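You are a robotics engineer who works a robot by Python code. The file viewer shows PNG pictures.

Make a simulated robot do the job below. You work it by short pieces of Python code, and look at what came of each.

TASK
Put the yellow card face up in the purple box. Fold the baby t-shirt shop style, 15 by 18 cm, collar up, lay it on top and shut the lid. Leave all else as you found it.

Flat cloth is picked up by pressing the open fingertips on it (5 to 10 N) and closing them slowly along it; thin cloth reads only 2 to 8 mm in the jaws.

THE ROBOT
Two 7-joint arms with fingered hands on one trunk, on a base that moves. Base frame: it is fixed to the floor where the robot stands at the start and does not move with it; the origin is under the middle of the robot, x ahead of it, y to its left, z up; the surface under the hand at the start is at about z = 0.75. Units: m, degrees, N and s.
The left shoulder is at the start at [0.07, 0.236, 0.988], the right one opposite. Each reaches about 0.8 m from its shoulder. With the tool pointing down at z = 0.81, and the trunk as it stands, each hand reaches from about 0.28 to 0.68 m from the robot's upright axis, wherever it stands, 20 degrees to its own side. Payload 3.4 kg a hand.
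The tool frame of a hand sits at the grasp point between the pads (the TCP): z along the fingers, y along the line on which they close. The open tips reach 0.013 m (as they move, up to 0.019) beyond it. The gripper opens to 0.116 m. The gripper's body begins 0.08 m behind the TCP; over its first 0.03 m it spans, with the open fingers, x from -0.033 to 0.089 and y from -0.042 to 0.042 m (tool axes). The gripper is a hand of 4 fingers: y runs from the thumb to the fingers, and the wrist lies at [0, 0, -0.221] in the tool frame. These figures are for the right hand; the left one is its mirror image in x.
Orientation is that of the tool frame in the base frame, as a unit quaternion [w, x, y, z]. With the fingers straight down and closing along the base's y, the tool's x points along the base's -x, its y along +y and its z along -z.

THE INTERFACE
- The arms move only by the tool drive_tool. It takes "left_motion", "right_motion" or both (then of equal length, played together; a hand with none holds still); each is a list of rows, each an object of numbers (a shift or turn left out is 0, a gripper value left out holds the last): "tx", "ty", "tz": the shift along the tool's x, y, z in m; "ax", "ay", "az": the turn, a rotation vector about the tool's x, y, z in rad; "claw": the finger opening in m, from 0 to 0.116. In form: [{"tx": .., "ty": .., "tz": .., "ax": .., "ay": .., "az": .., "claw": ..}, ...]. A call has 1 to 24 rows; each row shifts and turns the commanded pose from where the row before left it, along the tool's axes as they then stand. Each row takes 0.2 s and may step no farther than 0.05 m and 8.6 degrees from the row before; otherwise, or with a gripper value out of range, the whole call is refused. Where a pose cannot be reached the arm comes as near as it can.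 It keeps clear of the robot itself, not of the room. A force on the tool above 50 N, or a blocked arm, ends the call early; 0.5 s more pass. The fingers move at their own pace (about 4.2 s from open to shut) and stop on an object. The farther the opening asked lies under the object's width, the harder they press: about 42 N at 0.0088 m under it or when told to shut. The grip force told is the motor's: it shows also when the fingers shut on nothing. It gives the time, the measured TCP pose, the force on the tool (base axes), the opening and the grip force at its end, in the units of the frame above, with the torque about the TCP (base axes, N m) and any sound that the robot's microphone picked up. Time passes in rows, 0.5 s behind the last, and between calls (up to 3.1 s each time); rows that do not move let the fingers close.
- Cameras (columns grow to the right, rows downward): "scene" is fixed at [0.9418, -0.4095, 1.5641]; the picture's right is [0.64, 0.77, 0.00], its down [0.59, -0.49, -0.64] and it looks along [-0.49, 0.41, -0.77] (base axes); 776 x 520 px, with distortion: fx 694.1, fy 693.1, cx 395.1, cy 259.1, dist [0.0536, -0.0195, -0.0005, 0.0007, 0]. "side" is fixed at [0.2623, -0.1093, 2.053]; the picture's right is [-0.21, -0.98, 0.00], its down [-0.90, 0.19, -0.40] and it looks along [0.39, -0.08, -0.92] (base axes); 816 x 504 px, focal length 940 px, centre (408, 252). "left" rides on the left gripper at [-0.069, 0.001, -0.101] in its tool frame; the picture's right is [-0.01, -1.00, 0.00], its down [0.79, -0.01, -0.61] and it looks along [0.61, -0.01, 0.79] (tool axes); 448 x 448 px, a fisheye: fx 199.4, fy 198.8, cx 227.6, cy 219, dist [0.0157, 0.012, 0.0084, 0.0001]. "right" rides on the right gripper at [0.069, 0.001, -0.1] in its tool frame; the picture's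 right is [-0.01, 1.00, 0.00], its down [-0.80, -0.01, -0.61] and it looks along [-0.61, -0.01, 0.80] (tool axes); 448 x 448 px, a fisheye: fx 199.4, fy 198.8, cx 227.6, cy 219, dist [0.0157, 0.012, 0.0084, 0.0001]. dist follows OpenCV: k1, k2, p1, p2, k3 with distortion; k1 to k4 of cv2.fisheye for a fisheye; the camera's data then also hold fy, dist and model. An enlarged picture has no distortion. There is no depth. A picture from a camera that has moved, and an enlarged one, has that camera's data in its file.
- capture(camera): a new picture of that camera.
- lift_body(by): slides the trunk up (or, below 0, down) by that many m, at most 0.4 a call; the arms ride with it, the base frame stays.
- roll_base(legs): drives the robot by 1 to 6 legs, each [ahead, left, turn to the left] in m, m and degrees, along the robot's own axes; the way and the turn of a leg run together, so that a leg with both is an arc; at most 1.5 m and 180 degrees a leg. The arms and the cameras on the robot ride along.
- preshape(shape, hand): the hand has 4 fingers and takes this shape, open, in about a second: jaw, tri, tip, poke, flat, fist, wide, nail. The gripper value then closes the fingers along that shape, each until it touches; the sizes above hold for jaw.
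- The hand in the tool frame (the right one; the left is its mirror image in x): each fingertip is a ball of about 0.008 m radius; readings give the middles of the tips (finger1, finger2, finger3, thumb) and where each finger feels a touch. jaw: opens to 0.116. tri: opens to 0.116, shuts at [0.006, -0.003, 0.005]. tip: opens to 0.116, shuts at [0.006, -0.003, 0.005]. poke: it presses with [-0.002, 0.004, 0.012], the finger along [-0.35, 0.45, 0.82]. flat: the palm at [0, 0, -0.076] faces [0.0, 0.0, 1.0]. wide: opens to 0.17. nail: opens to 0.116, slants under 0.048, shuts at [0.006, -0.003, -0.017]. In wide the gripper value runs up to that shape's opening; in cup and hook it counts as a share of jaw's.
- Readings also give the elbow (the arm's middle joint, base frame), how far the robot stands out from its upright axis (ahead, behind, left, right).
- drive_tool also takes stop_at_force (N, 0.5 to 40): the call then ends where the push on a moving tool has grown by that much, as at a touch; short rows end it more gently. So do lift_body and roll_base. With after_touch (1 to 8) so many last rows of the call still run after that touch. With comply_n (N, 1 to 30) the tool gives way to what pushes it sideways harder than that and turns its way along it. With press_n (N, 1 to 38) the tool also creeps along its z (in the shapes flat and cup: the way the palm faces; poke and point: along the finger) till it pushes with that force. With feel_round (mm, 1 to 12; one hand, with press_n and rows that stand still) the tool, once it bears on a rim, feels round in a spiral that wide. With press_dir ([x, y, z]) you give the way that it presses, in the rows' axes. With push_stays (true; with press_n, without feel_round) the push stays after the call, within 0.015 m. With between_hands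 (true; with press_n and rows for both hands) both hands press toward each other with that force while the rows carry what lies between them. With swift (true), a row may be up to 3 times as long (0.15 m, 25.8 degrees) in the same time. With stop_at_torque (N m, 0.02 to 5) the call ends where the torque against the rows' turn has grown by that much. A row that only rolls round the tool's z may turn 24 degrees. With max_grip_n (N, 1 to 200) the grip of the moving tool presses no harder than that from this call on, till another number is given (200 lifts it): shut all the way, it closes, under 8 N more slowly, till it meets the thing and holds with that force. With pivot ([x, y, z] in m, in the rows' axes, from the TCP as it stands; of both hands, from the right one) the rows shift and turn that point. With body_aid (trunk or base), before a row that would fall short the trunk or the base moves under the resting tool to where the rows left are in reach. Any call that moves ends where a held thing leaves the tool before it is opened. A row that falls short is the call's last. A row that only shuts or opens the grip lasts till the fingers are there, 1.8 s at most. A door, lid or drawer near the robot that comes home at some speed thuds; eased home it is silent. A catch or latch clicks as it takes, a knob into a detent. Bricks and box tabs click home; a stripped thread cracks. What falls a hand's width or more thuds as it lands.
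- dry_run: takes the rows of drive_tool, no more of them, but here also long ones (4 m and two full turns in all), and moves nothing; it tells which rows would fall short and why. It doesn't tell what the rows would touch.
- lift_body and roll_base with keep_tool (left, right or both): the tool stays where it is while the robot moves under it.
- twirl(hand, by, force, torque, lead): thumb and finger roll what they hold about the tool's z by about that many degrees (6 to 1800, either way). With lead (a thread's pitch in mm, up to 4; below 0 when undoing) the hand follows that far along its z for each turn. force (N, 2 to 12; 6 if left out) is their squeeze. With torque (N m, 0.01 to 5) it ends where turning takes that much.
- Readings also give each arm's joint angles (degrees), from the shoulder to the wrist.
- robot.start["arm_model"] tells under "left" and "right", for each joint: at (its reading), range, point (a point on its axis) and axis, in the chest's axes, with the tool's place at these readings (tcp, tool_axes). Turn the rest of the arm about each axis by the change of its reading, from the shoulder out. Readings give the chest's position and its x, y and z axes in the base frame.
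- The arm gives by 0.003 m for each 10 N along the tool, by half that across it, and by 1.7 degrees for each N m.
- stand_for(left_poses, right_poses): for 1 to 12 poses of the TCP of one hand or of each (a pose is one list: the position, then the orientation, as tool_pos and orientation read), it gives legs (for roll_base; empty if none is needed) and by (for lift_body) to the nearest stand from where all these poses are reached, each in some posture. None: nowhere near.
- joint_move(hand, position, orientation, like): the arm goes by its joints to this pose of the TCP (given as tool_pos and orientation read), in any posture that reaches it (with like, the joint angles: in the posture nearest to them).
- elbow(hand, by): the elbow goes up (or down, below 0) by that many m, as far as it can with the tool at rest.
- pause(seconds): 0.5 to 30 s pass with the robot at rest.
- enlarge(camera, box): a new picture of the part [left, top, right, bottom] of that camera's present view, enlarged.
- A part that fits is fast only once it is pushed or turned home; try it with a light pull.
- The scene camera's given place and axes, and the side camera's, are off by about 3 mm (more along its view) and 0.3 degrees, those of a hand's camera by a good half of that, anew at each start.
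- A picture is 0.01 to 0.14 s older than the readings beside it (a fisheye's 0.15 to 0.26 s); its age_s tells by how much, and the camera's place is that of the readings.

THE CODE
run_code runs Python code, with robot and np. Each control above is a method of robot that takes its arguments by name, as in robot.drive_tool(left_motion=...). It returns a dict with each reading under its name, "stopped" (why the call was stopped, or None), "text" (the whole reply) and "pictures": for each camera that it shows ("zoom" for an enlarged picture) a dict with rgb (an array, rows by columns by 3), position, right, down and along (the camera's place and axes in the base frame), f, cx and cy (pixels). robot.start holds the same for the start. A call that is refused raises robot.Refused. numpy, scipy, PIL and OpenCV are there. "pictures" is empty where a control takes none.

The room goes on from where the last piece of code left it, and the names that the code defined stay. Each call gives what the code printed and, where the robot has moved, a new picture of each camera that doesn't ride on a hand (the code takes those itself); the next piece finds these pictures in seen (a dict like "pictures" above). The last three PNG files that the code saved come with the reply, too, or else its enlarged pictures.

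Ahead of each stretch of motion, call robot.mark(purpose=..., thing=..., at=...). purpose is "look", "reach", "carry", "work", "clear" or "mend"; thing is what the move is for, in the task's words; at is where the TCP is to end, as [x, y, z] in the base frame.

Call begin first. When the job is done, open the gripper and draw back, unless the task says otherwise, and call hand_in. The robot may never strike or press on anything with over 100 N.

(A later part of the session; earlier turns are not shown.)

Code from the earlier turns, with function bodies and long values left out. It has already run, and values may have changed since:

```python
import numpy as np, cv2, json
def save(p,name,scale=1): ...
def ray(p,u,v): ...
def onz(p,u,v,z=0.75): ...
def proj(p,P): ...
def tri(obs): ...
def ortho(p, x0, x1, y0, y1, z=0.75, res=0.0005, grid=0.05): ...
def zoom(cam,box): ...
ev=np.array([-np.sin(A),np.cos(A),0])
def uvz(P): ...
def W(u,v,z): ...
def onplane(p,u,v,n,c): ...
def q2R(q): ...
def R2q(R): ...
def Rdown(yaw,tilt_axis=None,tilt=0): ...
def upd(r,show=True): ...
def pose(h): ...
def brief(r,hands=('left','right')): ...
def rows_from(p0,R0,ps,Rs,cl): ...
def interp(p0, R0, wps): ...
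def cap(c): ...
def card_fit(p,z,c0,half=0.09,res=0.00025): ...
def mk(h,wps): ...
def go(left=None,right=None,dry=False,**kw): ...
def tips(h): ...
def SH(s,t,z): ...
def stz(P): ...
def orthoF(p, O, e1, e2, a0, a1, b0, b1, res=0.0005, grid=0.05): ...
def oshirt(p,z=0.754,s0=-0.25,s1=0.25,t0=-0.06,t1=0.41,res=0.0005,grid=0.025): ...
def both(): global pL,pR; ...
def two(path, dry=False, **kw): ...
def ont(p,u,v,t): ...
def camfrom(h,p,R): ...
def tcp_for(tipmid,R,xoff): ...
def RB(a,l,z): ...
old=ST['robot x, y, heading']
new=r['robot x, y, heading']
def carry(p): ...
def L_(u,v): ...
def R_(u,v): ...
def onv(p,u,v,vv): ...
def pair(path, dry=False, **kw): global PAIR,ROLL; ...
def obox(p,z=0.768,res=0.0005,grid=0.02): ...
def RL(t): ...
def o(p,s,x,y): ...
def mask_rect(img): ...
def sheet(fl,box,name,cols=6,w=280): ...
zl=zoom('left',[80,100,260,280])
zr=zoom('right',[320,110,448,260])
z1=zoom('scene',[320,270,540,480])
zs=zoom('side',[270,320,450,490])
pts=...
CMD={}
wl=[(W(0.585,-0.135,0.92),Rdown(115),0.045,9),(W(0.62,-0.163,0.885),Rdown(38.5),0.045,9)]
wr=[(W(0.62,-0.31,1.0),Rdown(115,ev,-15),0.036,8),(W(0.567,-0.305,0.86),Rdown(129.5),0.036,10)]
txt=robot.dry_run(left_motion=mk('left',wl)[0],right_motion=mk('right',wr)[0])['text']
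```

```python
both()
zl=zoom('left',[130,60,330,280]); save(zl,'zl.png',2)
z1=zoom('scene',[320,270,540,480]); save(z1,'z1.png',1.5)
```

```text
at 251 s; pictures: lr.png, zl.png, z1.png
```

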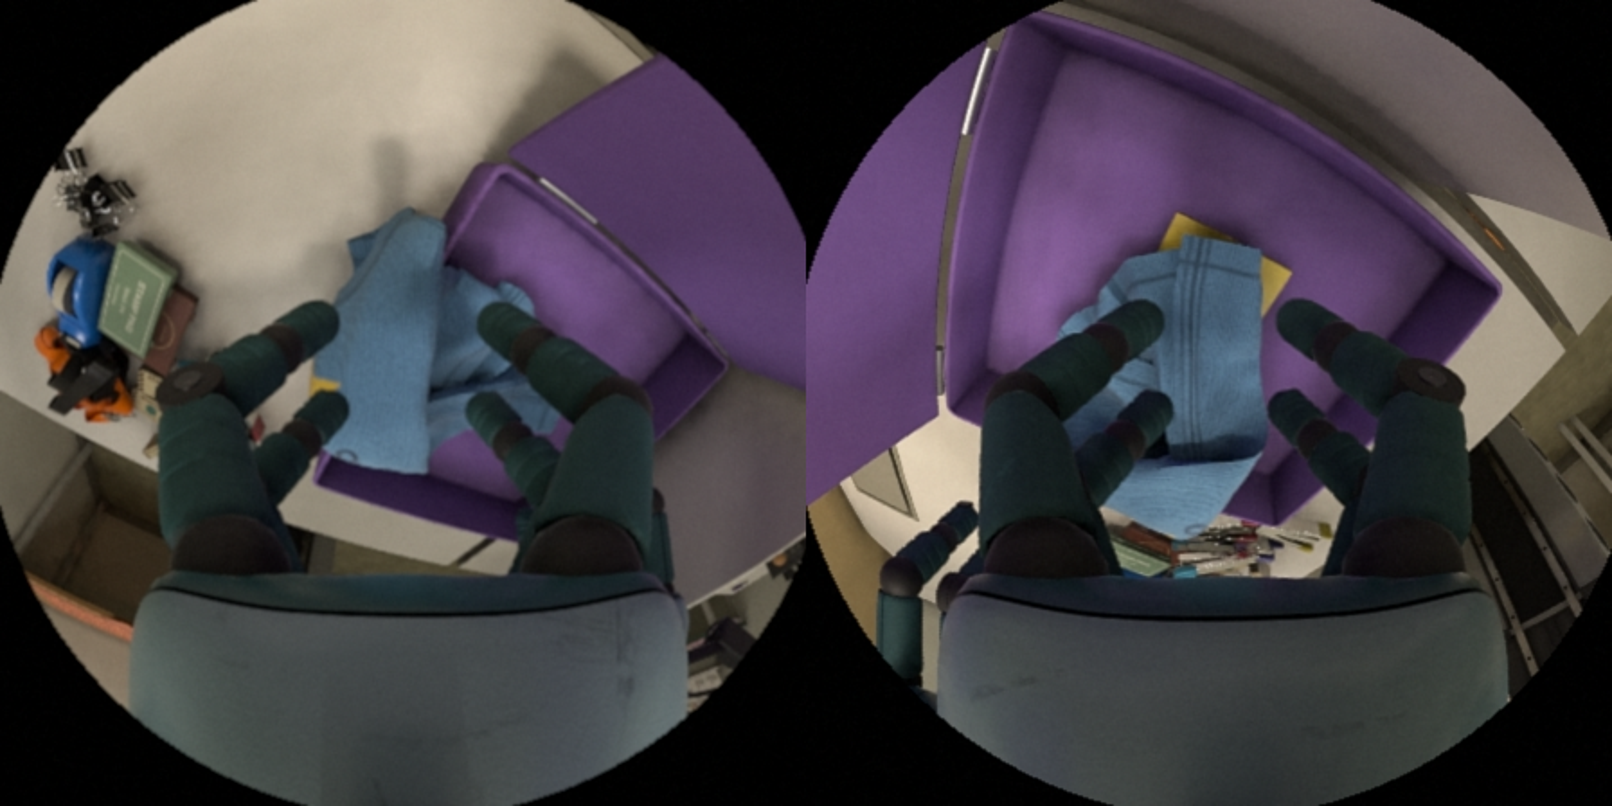

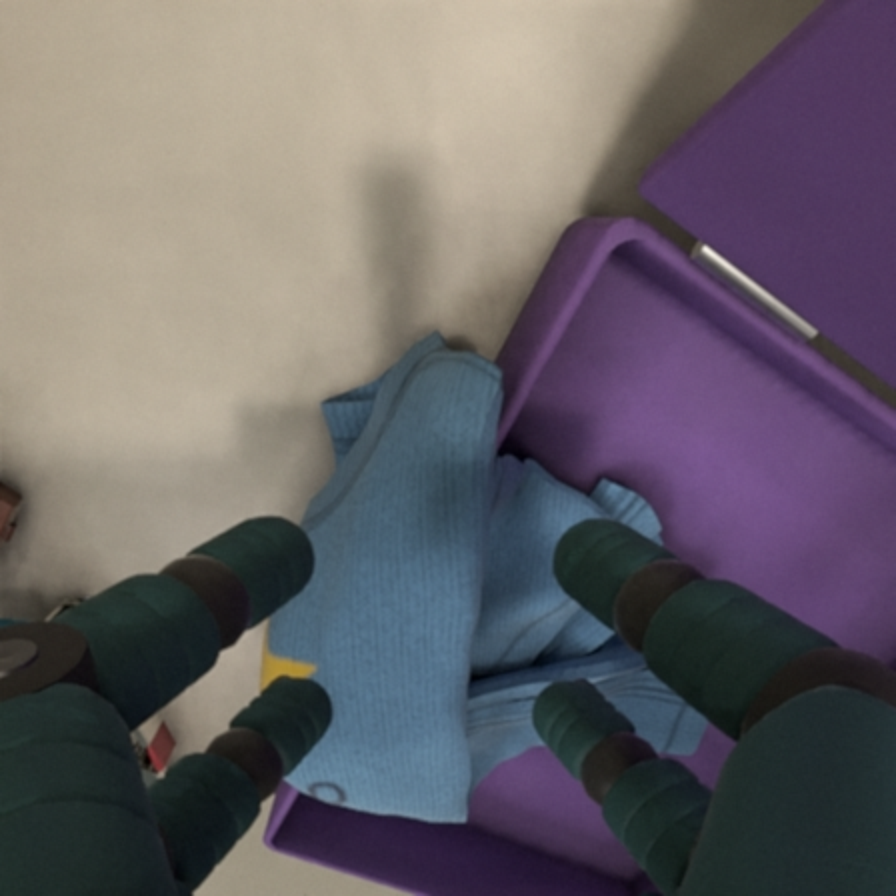

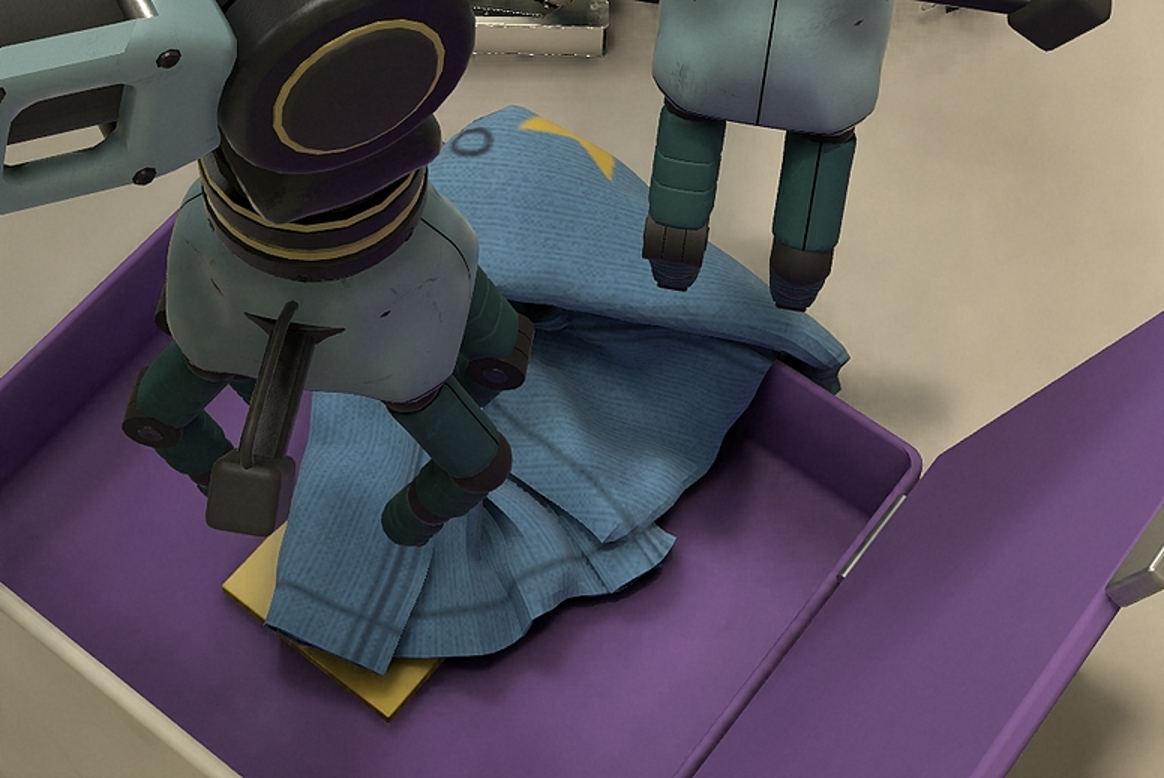

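```python
def plane_of(p,s,a,b):
    oo,d1=ray(p,a[0]/s,a[1]/s); _,d2=ray(p,b[0]/s,b[1]/s); n=np.cross(d1,d2); n/=np.linalg.norm(n); return n,n@oo
n,c=plane_of(zl,2,(497,440),(472,660))
for (x,y) in [(520,301),(600,312),(660,322),(720,336),(780,349),(840,365)]:
    print((x,y),uvz(onplane(z1,x/1.5,y/1.5,n,c)))
print('corner',uvz(tri([o(zl,2,500,373),o(z1,1.5,849,360)])[0]))
print('collar pt',uvz(tri([o(zl,2,437,333),o(z1,1.5,841,390)])[0]))
print('star tip',uvz(tri([o(zl,2,318,668),o(z1,1.5,612,180)])[0]))
print('sleeve on rim',uvz(tri([o(zl,2,500,455),o(z1,1.5,772,360)])[0]))
for k,(a,b) in {'hem fold':((1261,249),(266,625)),'hem seam':((1185,235),(388,673)),'card1':((1292,272),(223,587)),'card2':((1178,212),(388,715))}.items():
    X,e=tri([R_(*a),o(z1,1.5,*b)]); print(k,uvz(X),e)
for a in [(1261,330),(1262,400),(1176,330),(1176,400)]: print(a,uvz(onz(*R_(*a),0.772)))
```

```text
(520, 301) [ 0.5644 -0.2058  0.8167]
(600, 312) [ 0.5893 -0.194   0.8199]
(660, 322) [ 0.6078 -0.1854  0.8214]
(720, 336) [ 0.6265 -0.177   0.8207]
(780, 349) [ 0.6449 -0.1686  0.8206]
(840, 365) [ 0.6635 -0.1604  0.819 ]
corner [ 0.6638 -0.1591  0.8225]
collar pt [ 0.6582 -0.1447  0.7773]
star tip [ 0.5627 -0.1518  0.8268]
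sleeve on rim [ 0.644  -0.1711  0.8157]
hem fold [ 0.5564 -0.3334  0.7681] [0.0014, 0.0014]
hem seam [ 0.5952 -0.3176  0.7549] [0.0017, 0.0017]
card1 [ 0.534  -0.3304  0.7644] [0.0019, 0.0019]
card2 [ 0.6046 -0.3284  0.7552] [0.0013, 0.0013]
(1261, 330) [ 0.531  -0.2927  0.772 ]
(1262, 400) [ 0.5026 -0.2479  0.772 ]
(1176, 330) [ 0.5754 -0.2694  0.772 ]
(1176, 400) [ 0.5539 -0.221   0.772 ]
at 251 s; pictures: none, as the robot has not moved
```

```python
robot.mark(purpose="mend",thing="baby t-shirt, ends of its right fold",at=W(0.565,-0.2925,0.775).tolist())
r=go(left=[(W(0.624,-0.162,0.85),Rdown(37),0.045,2),(W(0.624,-0.162,0.8245),Rdown(37),0.045,3)],
     right=[(W(0.565,-0.2925,0.82),Rdown(133.5),0.03,2),(W(0.565,-0.2925,0.787),Rdown(133.5),0.03,3)])
if r['stopped'] is None:
    r=go(right=[(None,None,0.03,6)],press_n=5)
    print(tips('right'))
```

```text
t 252.0 stopped None | clock: 252.0
  left p [0.6445, -0.0346, 0.8246] uvz [ 0.6247 -0.1624  0.8246] F [0.0, -0.1, -0.2] w 0.0446 g 0.1 q [80.6, 14.9, -93.9, 71.8, -97.1, 81.1, -6.5] elb [0.4368 0.0754 1.098 ]
  right p [0.6123, -0.1748, 0.7864] uvz [ 0.5652 -0.2934  0.7864] F [0.0, 0.8, 0.4] w 0.0295 g 0.0 q [86.5, 27.4, -109.3, 92.4, -94.2, 69.2, 34.5] elb [ 0.4226 -0.5411  1.119 ]
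   left joints allow a turn about the tool's z of: [160.0, -180.0]
   right joints allow a turn about the tool's z of: [140.0, -200.0]
t 253.7 stopped None | clock: 253.7
  right p [0.6125, -0.1743, 0.7808] uvz [ 0.5655 -0.2929  0.7808] F [0.1, 0.6, 0.7] w 0.0295 g 0.2 q [85.9, 27.1, -109.5, 91.8, -94.6, 68.6, 34.4] elb [ 0.4228 -0.5401  1.116 ]
   right joints allow a turn about the tool's z of: [140.0, -200.0]
[array([ 0.5561, -0.3212,  0.7762]), array([ 0.5356, -0.289 ,  0.7759]), array([ 0.575 , -0.2646,  0.7759]), array([ 0.5953, -0.2971,  0.776 ])]
at 254 s; pictures: scene, side
```

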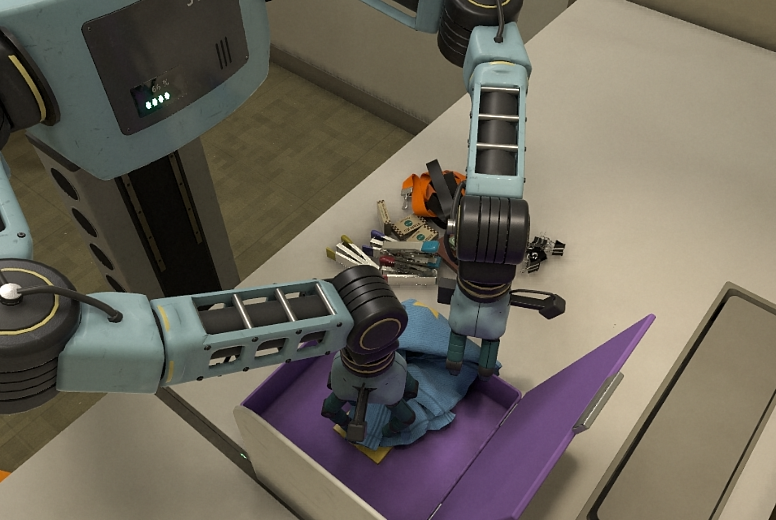

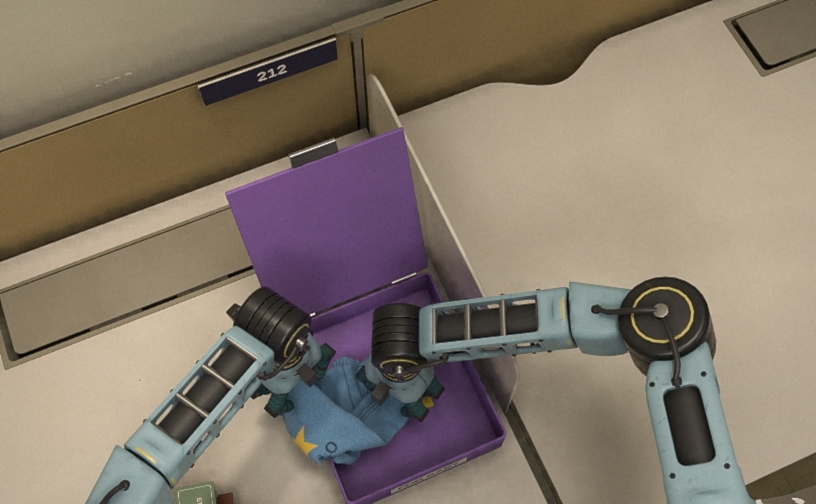

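```python
both()
z1=zoom('scene',[320,270,540,480]); save(z1,'z1.png',1.5)
```

```text
at 254 s; pictures: lr.png, z1.png
```

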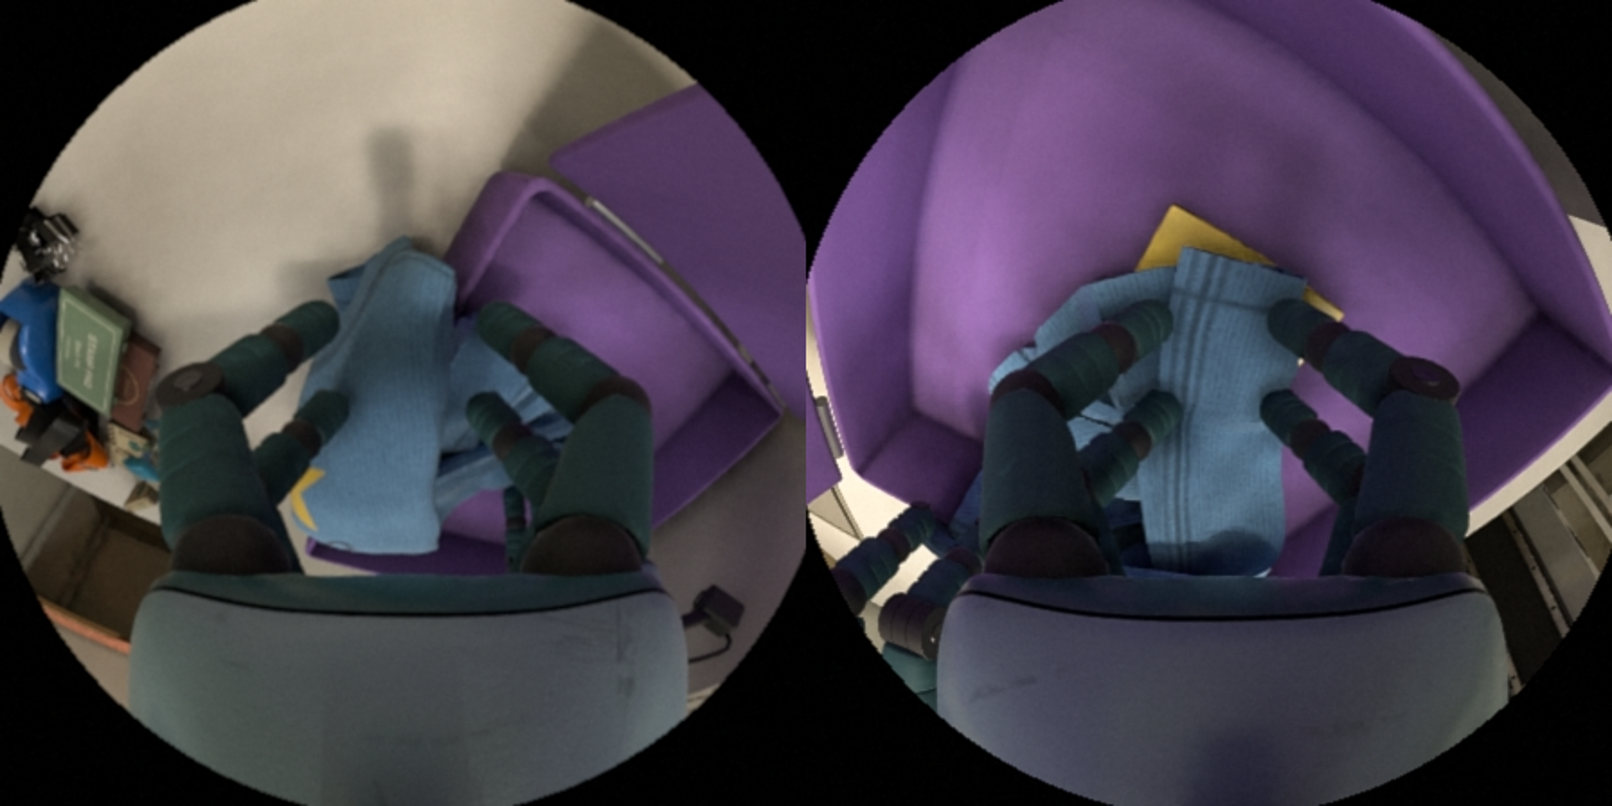

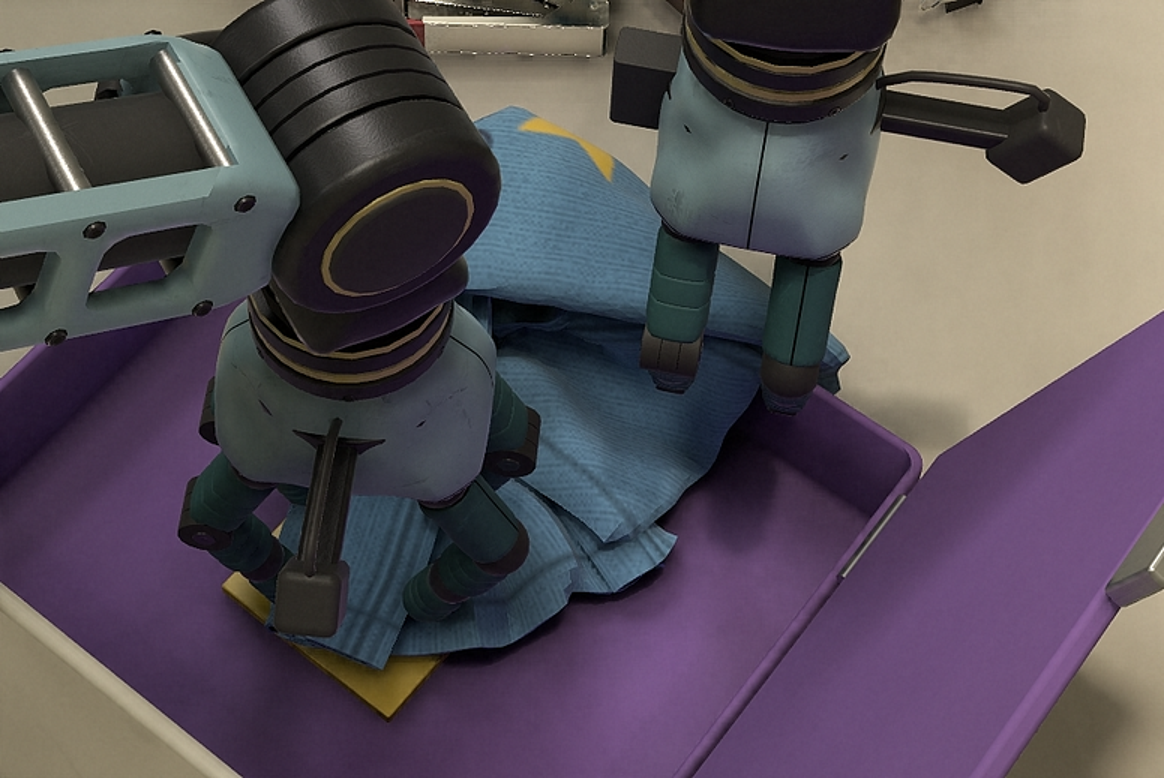

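```python
CMD['right']=None
r=go(right=[(W(0.565,-0.2925,0.768),Rdown(133.5),0.03,4)],stop_at_force=4)
CMD['right']=None
r=go(right=[(None,None,0.03,2)]+[(None,None,max(0,0.03-0.005*k),1) for k in range(1,7)]+[(None,None,0.0,2)],press_n=5)
r=go(left=[(None,None,0.0,2)])
print(tips('left'))
```

```text
t 255.1 stopped stopped in row 4 (right hand): the force on the tool changed by as much as was asked; the commanded pose now lies on the row's line, as far along as the tool got | clock: 255.1
  right p [0.6127, -0.1746, 0.7765] uvz [ 0.5656 -0.2932  0.7765] F [0.1, 1.0, 2.0] w 0.0295 g 0.0 q [85.5, 26.8, -109.8, 91.5, -95.3, 68.4, 34.7] elb [ 0.423  -0.5392  1.114 ]
   right joints allow a turn about the tool's z of: [140.0, -200.0]
   stopped in row 4 (right hand): the force on the tool changed by as much as was asked; the commanded pose now lies on the row's line, as far along as the tool got
t 259.5 stopped None | clock: 259.5
  right p [0.6123, -0.1746, 0.7737] uvz [ 0.5652 -0.2932  0.7737] F [-0.1, 1.2, 5.5] w 0.0112 g 29.9 q [85.1, 26.6, -109.9, 91.2, -95.6, 68.1, 34.7] elb [ 0.4232 -0.5382  1.112 ]
   right joints allow a turn about the tool's z of: [140.0, -200.0]
t 262.2 stopped None | clock: 262.2
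  left p [0.6438, -0.0332, 0.8257] uvz [ 0.6243 -0.1609  0.8257] F [-1.6, 2.8, 1.8] w 0.0 g 29.9 q [80.7, 14.9, -93.9, 71.6, -97.0, 81.3, -6.8] elb [0.4368 0.0754 1.098 ]
   left joints allow a turn about the tool's z of: [160.0, -180.0]
[array([ 0.6353, -0.1406,  0.8222]), array([ 0.6032, -0.161 ,  0.8204]), array([ 0.6114, -0.1767,  0.8225]), array([ 0.6417, -0.1553,  0.8221])]
at 262 s; pictures: scene, side
```

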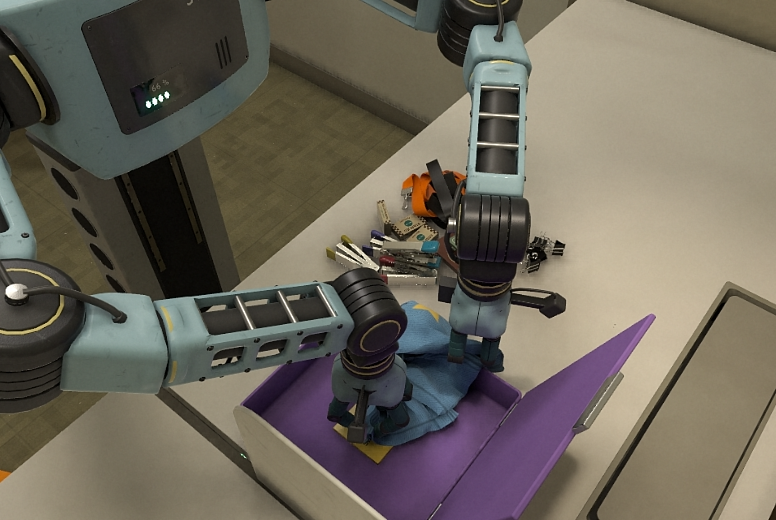

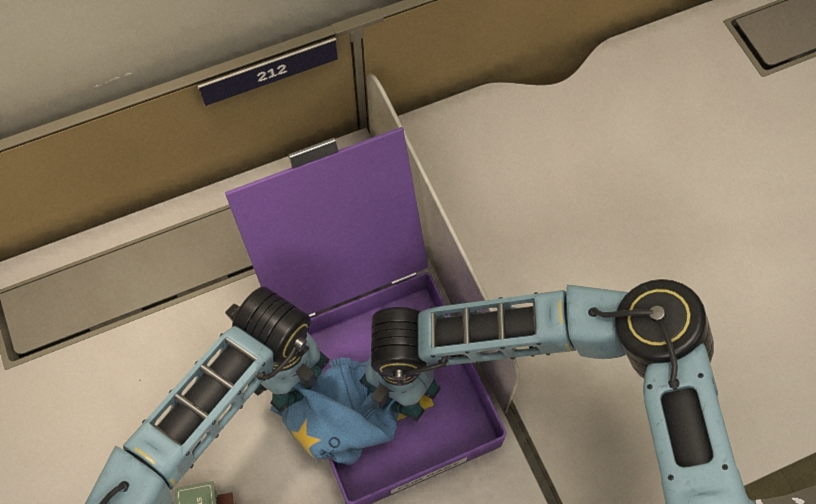

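```python
both()
z1=zoom('scene',[320,270,540,480]); save(z1,'z1.png',1.5)
```

```text
at 264 s; pictures: lr.png, z1.png
```

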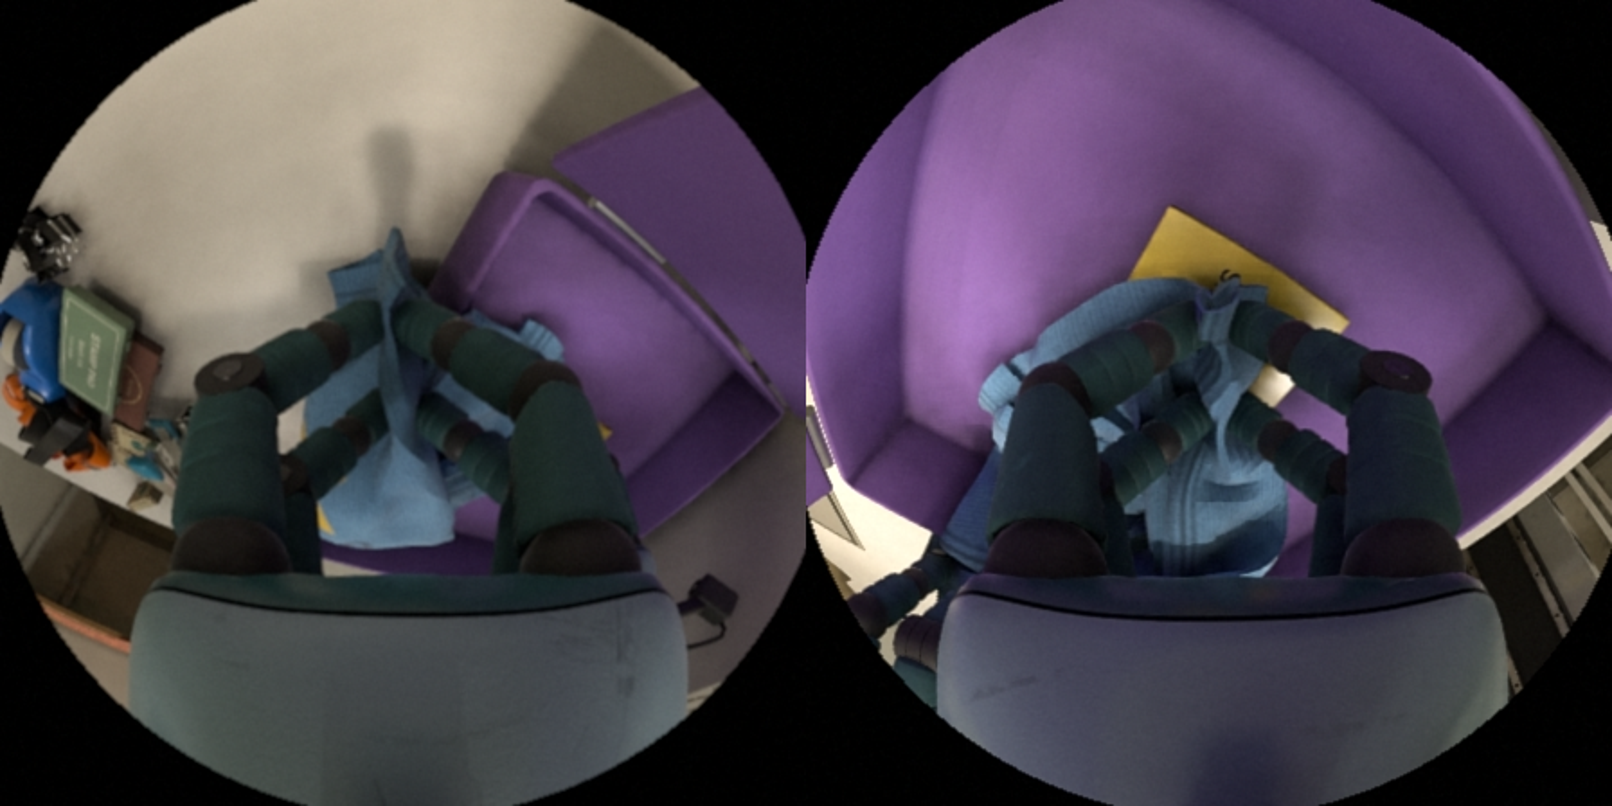

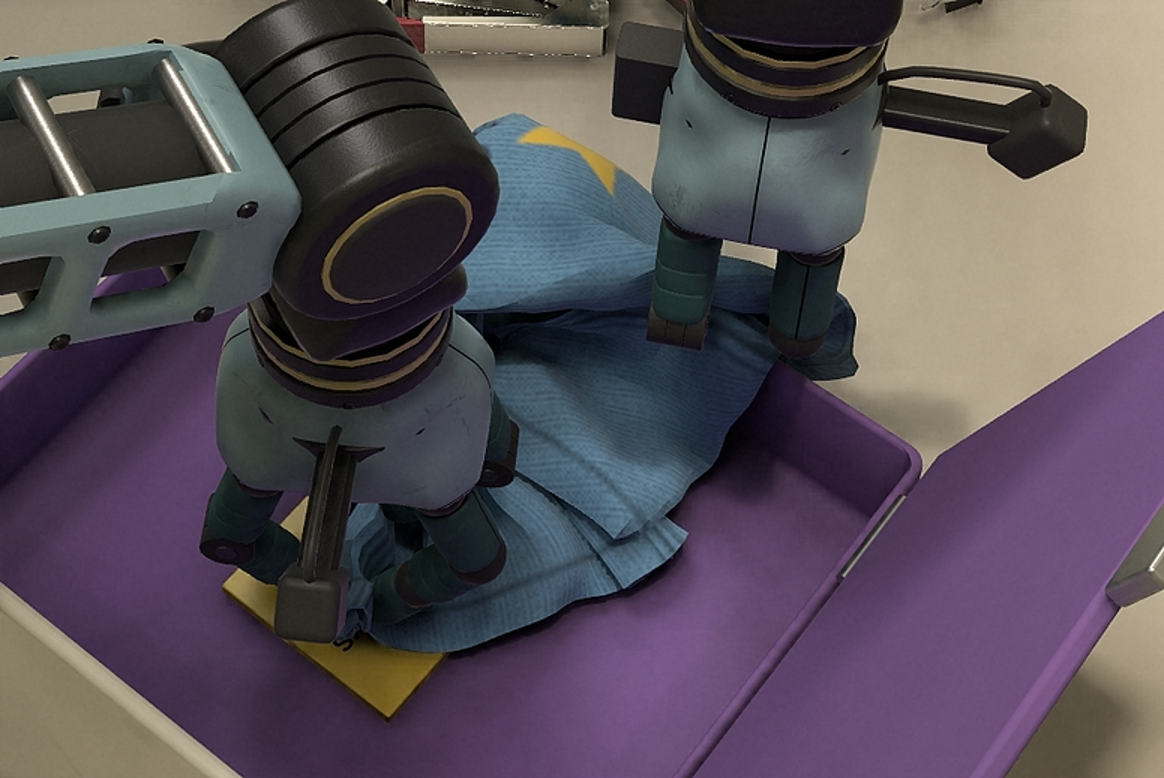

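```python
CMD={}
robot.mark(purpose="mend",thing="baby t-shirt, lift it out to fold anew",at=W(0.58,-0.115,0.98).tolist())
wl=[(W(0.622,-0.155,0.86),Rdown(40),0,2),(W(0.58,-0.115,0.98),Rdown(75),0,6)]
wr=[(W(0.563,-0.295,0.82),Rdown(132),0,2),(W(0.54,-0.32,0.97),Rdown(115),0,6)]
r=go(left=wl,right=wr)
```

```text
t 266.2 stopped None | clock: 266.2
  left p [0.5919, 0.002, 0.9792] uvz [ 0.5804 -0.116   0.9792] F [-0.1, 0.4, -1.3] w 0.0 g 30.0 q [93.6, 29.8, -84.4, 93.9, -86.9, 96.8, 38.1] elb [0.4192 0.1443 1.163 ]
  right p [0.5938, -0.2061, 0.9693] uvz [ 0.5408 -0.3203  0.9693] F [0.2, 0.7, 0.6] w 0.0112 g 30.6 q [104.8, 38.8, -98.4, 106.9, -78.8, 87.5, 53.1] elb [ 0.3924 -0.5891  1.199 ]
   left joints allow a turn about the tool's z of: [210.0, -130.0]
   right joints allow a turn about the tool's z of: [120.0, -220.0]
at 266 s; pictures: scene, side
```

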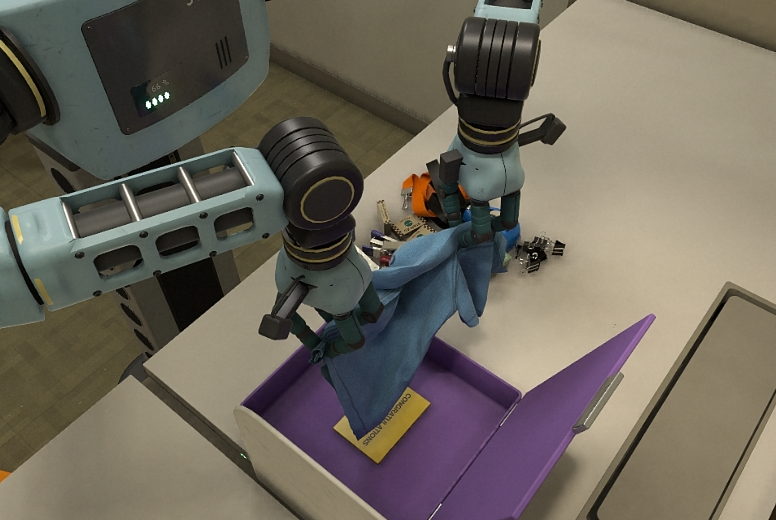

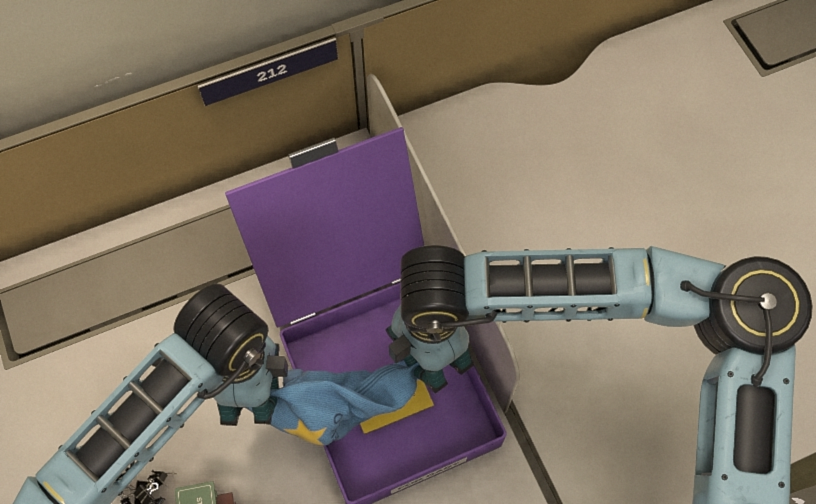

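```python
both()
z1=zoom('scene',[270,200,570,500]); save(z1,'z1.png',1.5)
```

```text
at 268 s; pictures: lr.png, z1.png
```

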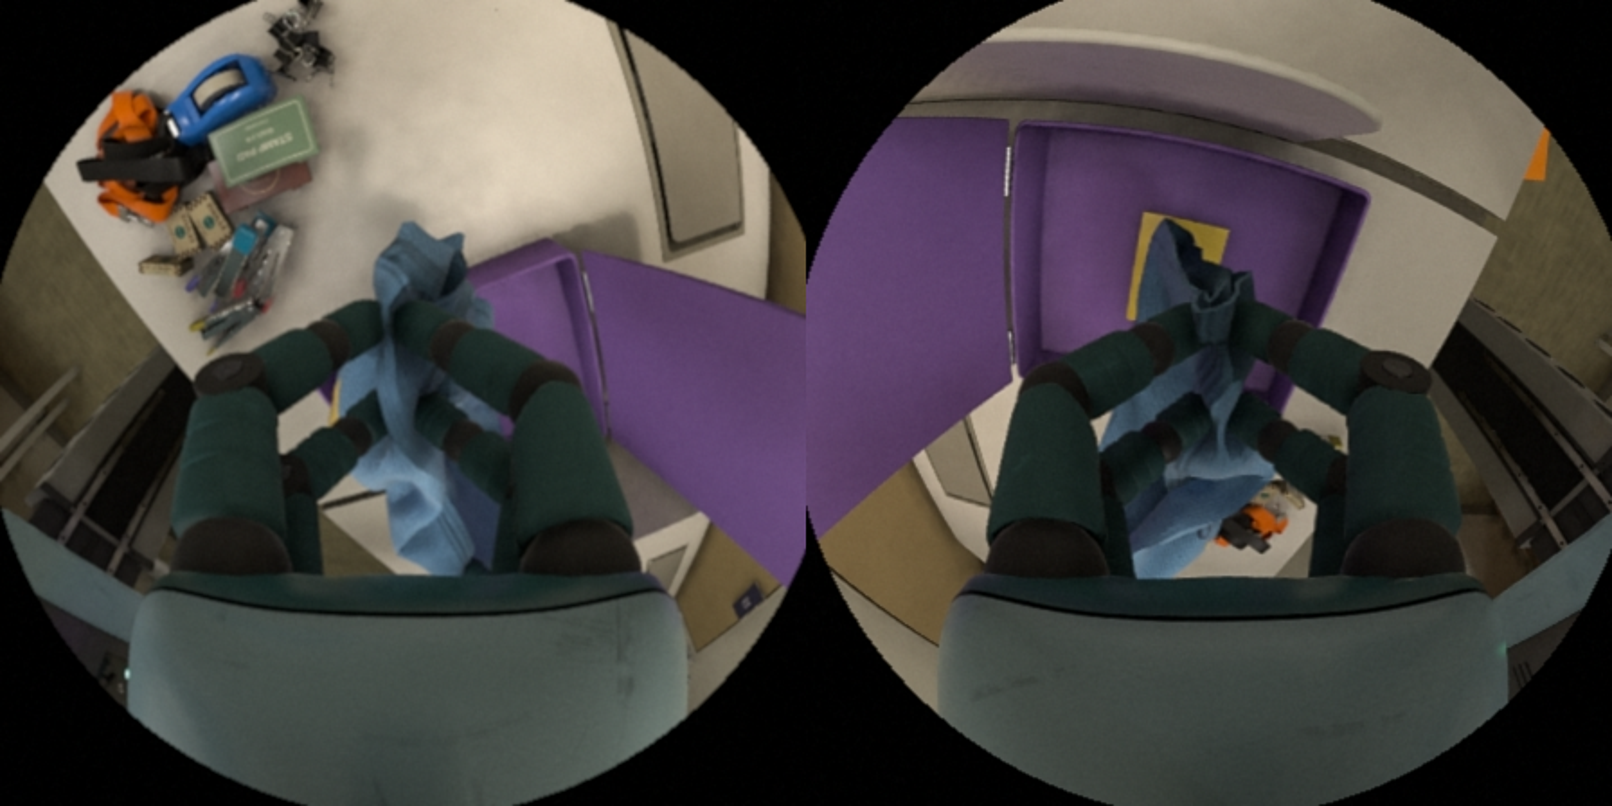

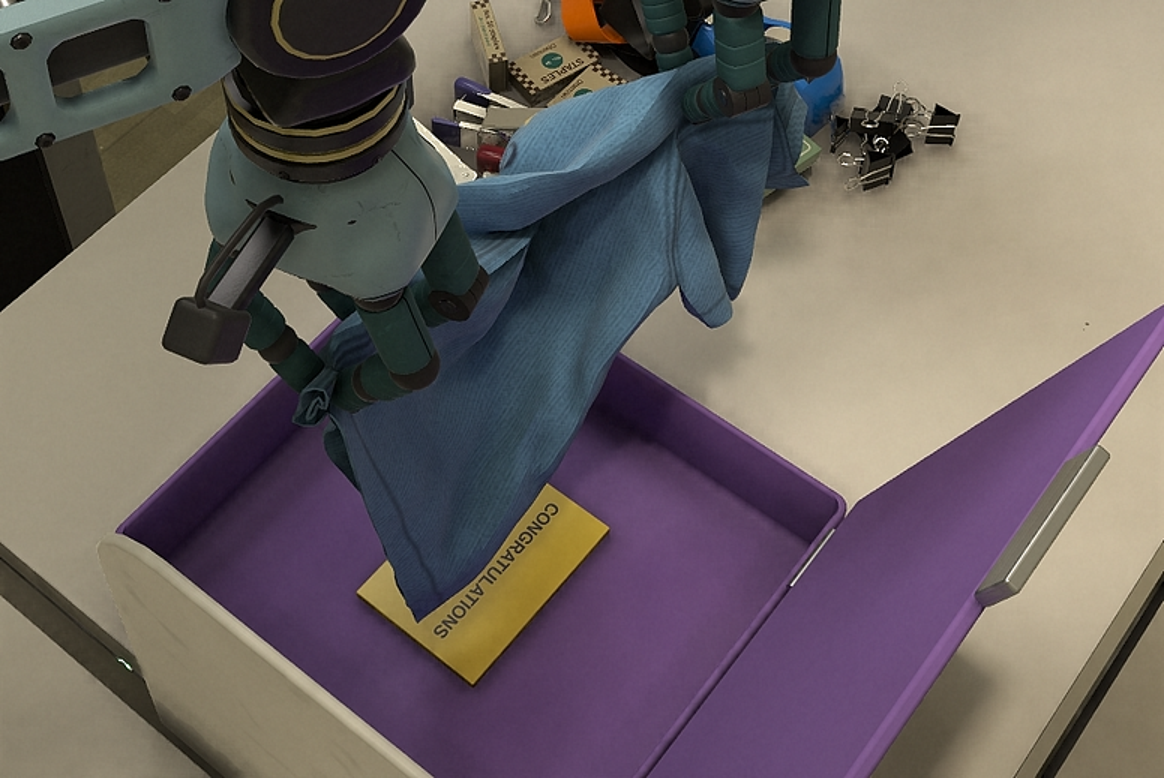

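```python
RS=Rdown(101.5,ev,-20)
wl=[(W(0.55,-0.09,1.10),RS,0,6)]
wr=[(W(0.55,-0.345,1.10),RS,0,6)]
txt=robot.dry_run(left_motion=mk('left',wl)[0],right_motion=mk('right',wr)[0])['text']; print(txt)
if txt.startswith('every'): r=go(left=wl,right=wr)
```

```text
every row is in reach
left fingertips at the last pose, as now bent (base frame): [[0.542, 0.036, 1.091], [0.554, 0.0, 1.091], [0.569, 0.003, 1.099], [0.556, 0.038, 1.096]]
right fingertips at the last pose, as now bent (base frame): [[0.605, -0.248, 1.094], [0.598, -0.211, 1.094], [0.614, -0.208, 1.1], [0.621, -0.244, 1.1]]
t 269.6 stopped None | clock: 269.6
  left p [0.5573, 0.0199, 1.0984] uvz [ 0.5501 -0.0916  1.0984] F [0.5, -1.6, -1.1] w 0.0 g 29.7 q [105.8, 39.7, -76.4, 113.7, -89.0, 101.3, 73.9] elb [0.3868 0.1856 1.213 ]
  right p [0.6091, -0.2287, 1.0996] uvz [ 0.5513 -0.3455  1.0996] F [0.3, 1.6, -1.3] w 0.0112 g 30.4 q [118.4, 46.4, -90.0, 115.3, -82.2, 93.0, 68.7] elb [ 0.3519 -0.6176  1.244 ]
   left joints allow a turn about the tool's z of: [240.0, -100.0]
   right joints allow a turn about the tool's z of: [100.0, -240.0]
at 270 s; pictures: scene, side
```

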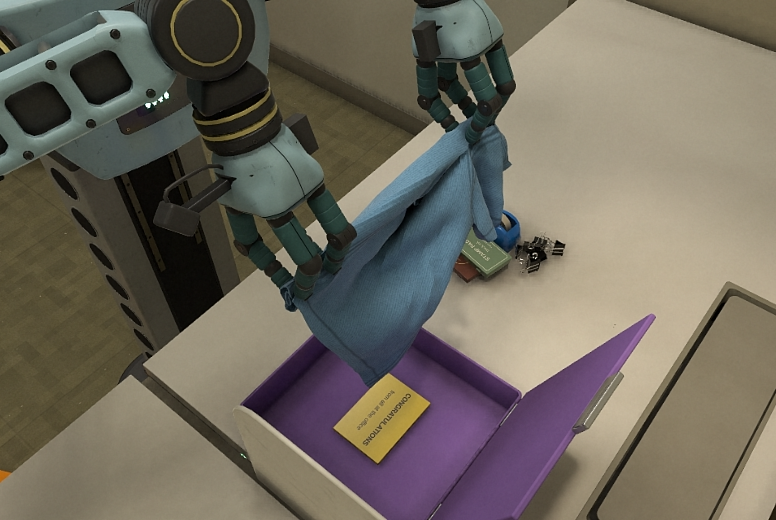

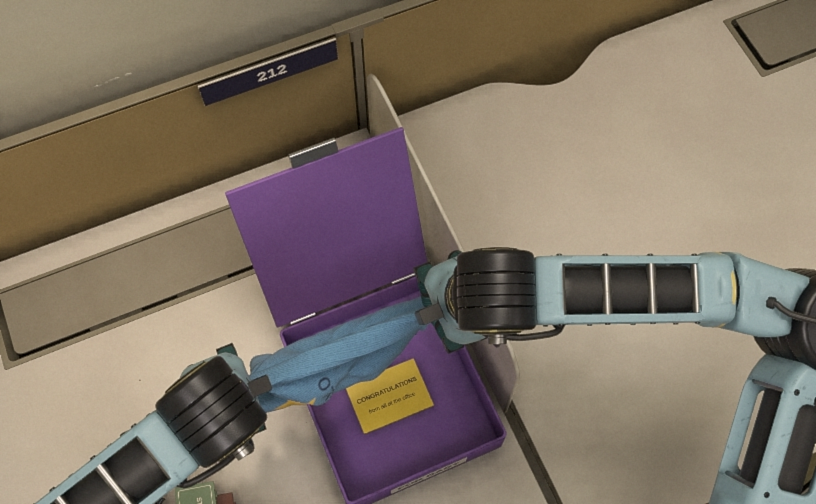

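```python
both()
z1=zoom('scene',[230,100,580,450]); save(z1,'z1.png',1.5)
zs=zoom('side',[200,280,480,480]); save(zs,'zs.png',1.4)
```

```text
at 272 s; pictures: lr.png, z1.png, zs.png
```

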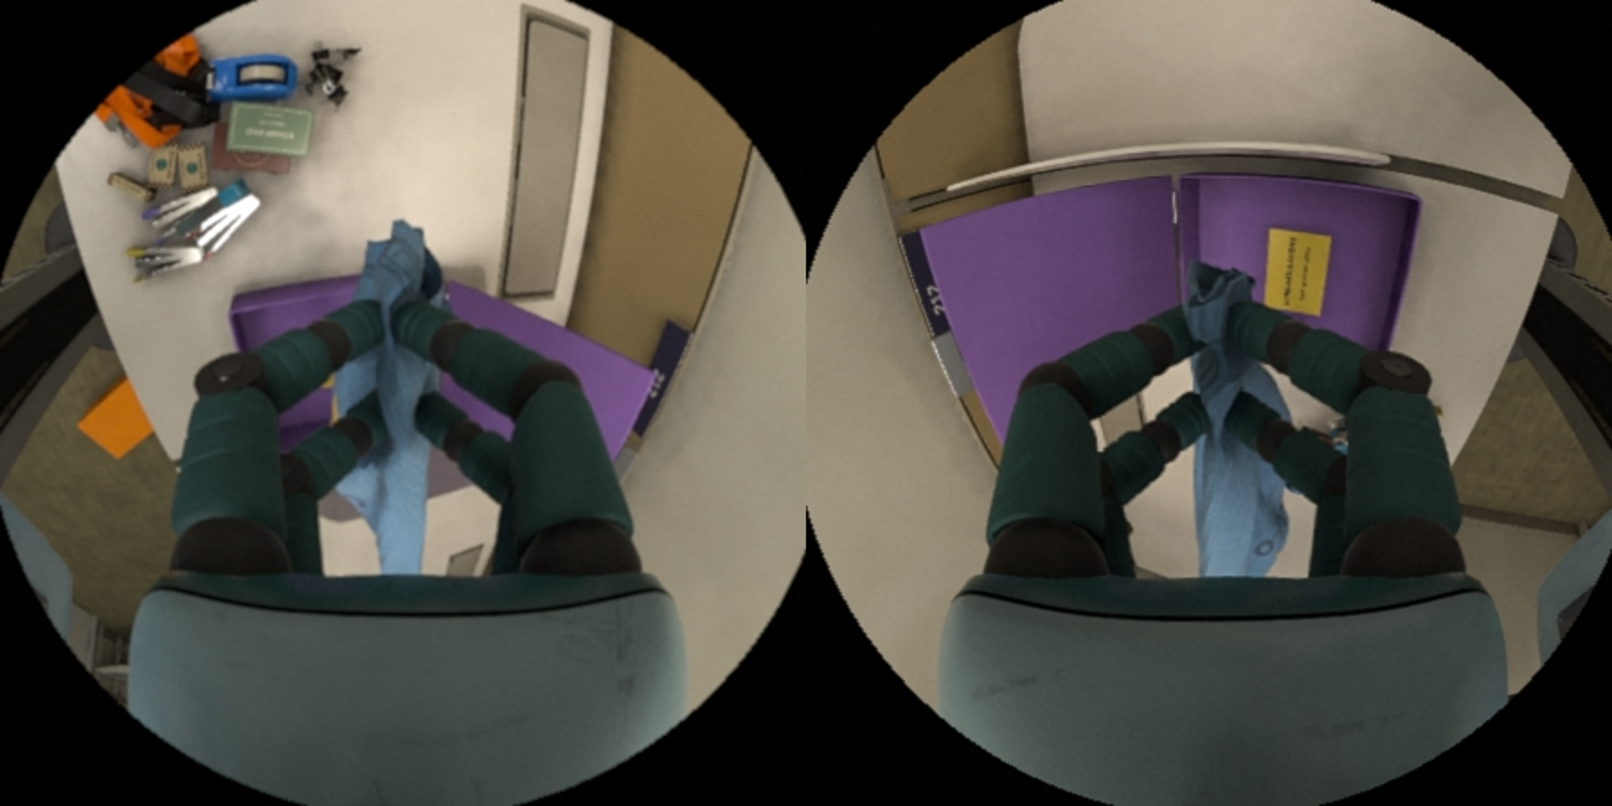

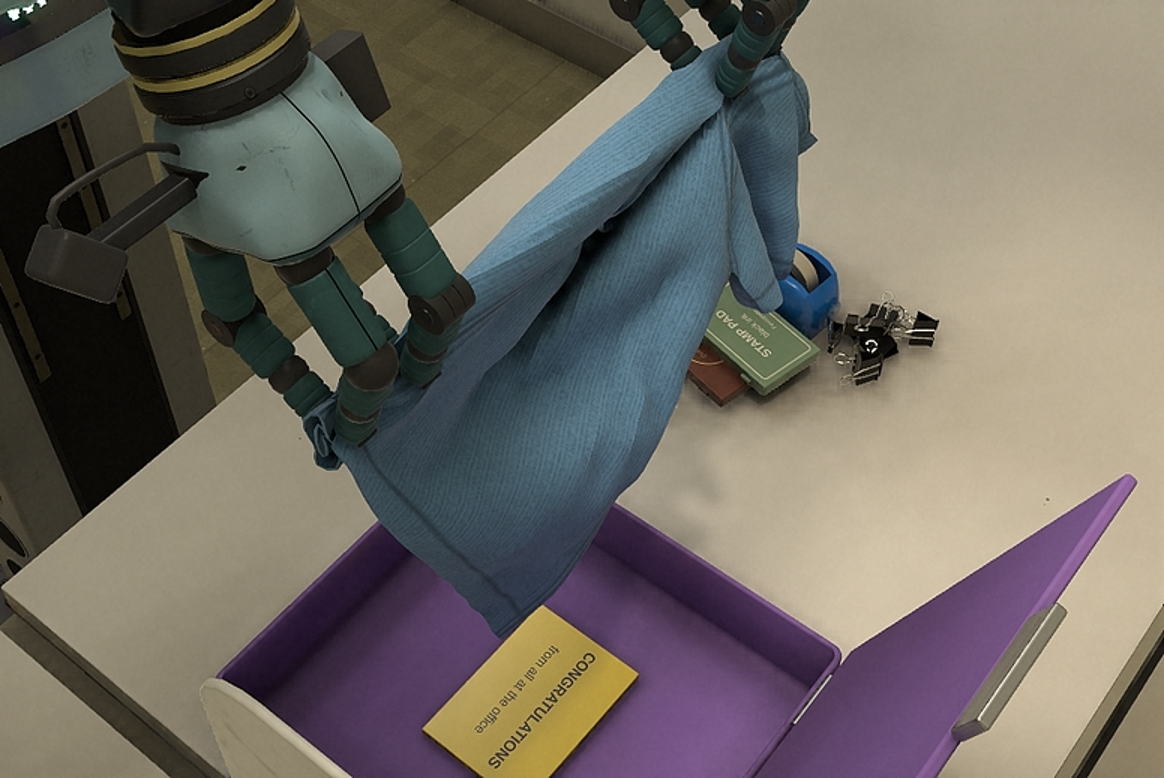

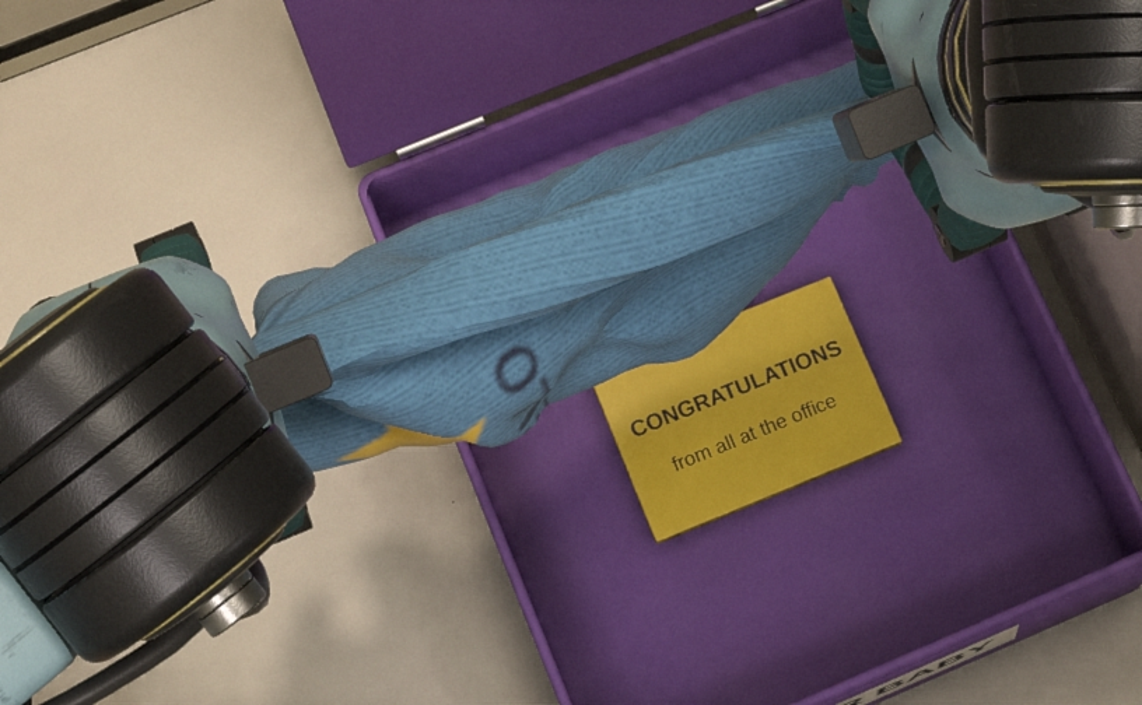

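```python
zs=zoom('side',[270,340,380,420]); save(zs,'zs.png',1.4)
z1=zoom('scene',[400,100,540,260]); im=np.clip((z1['rgb']/200.)**0.7*255,0,255).astype(np.uint8); save(im,'z1.png',1.5)
zr=zoom('right',[190,200,310,330]); im=np.clip((zr['rgb']/220.)**0.8*255,0,255).astype(np.uint8); save(im,'zr.png',2)
```

```text
at 276 s; pictures: zs.png, z1.png, zr.png
```

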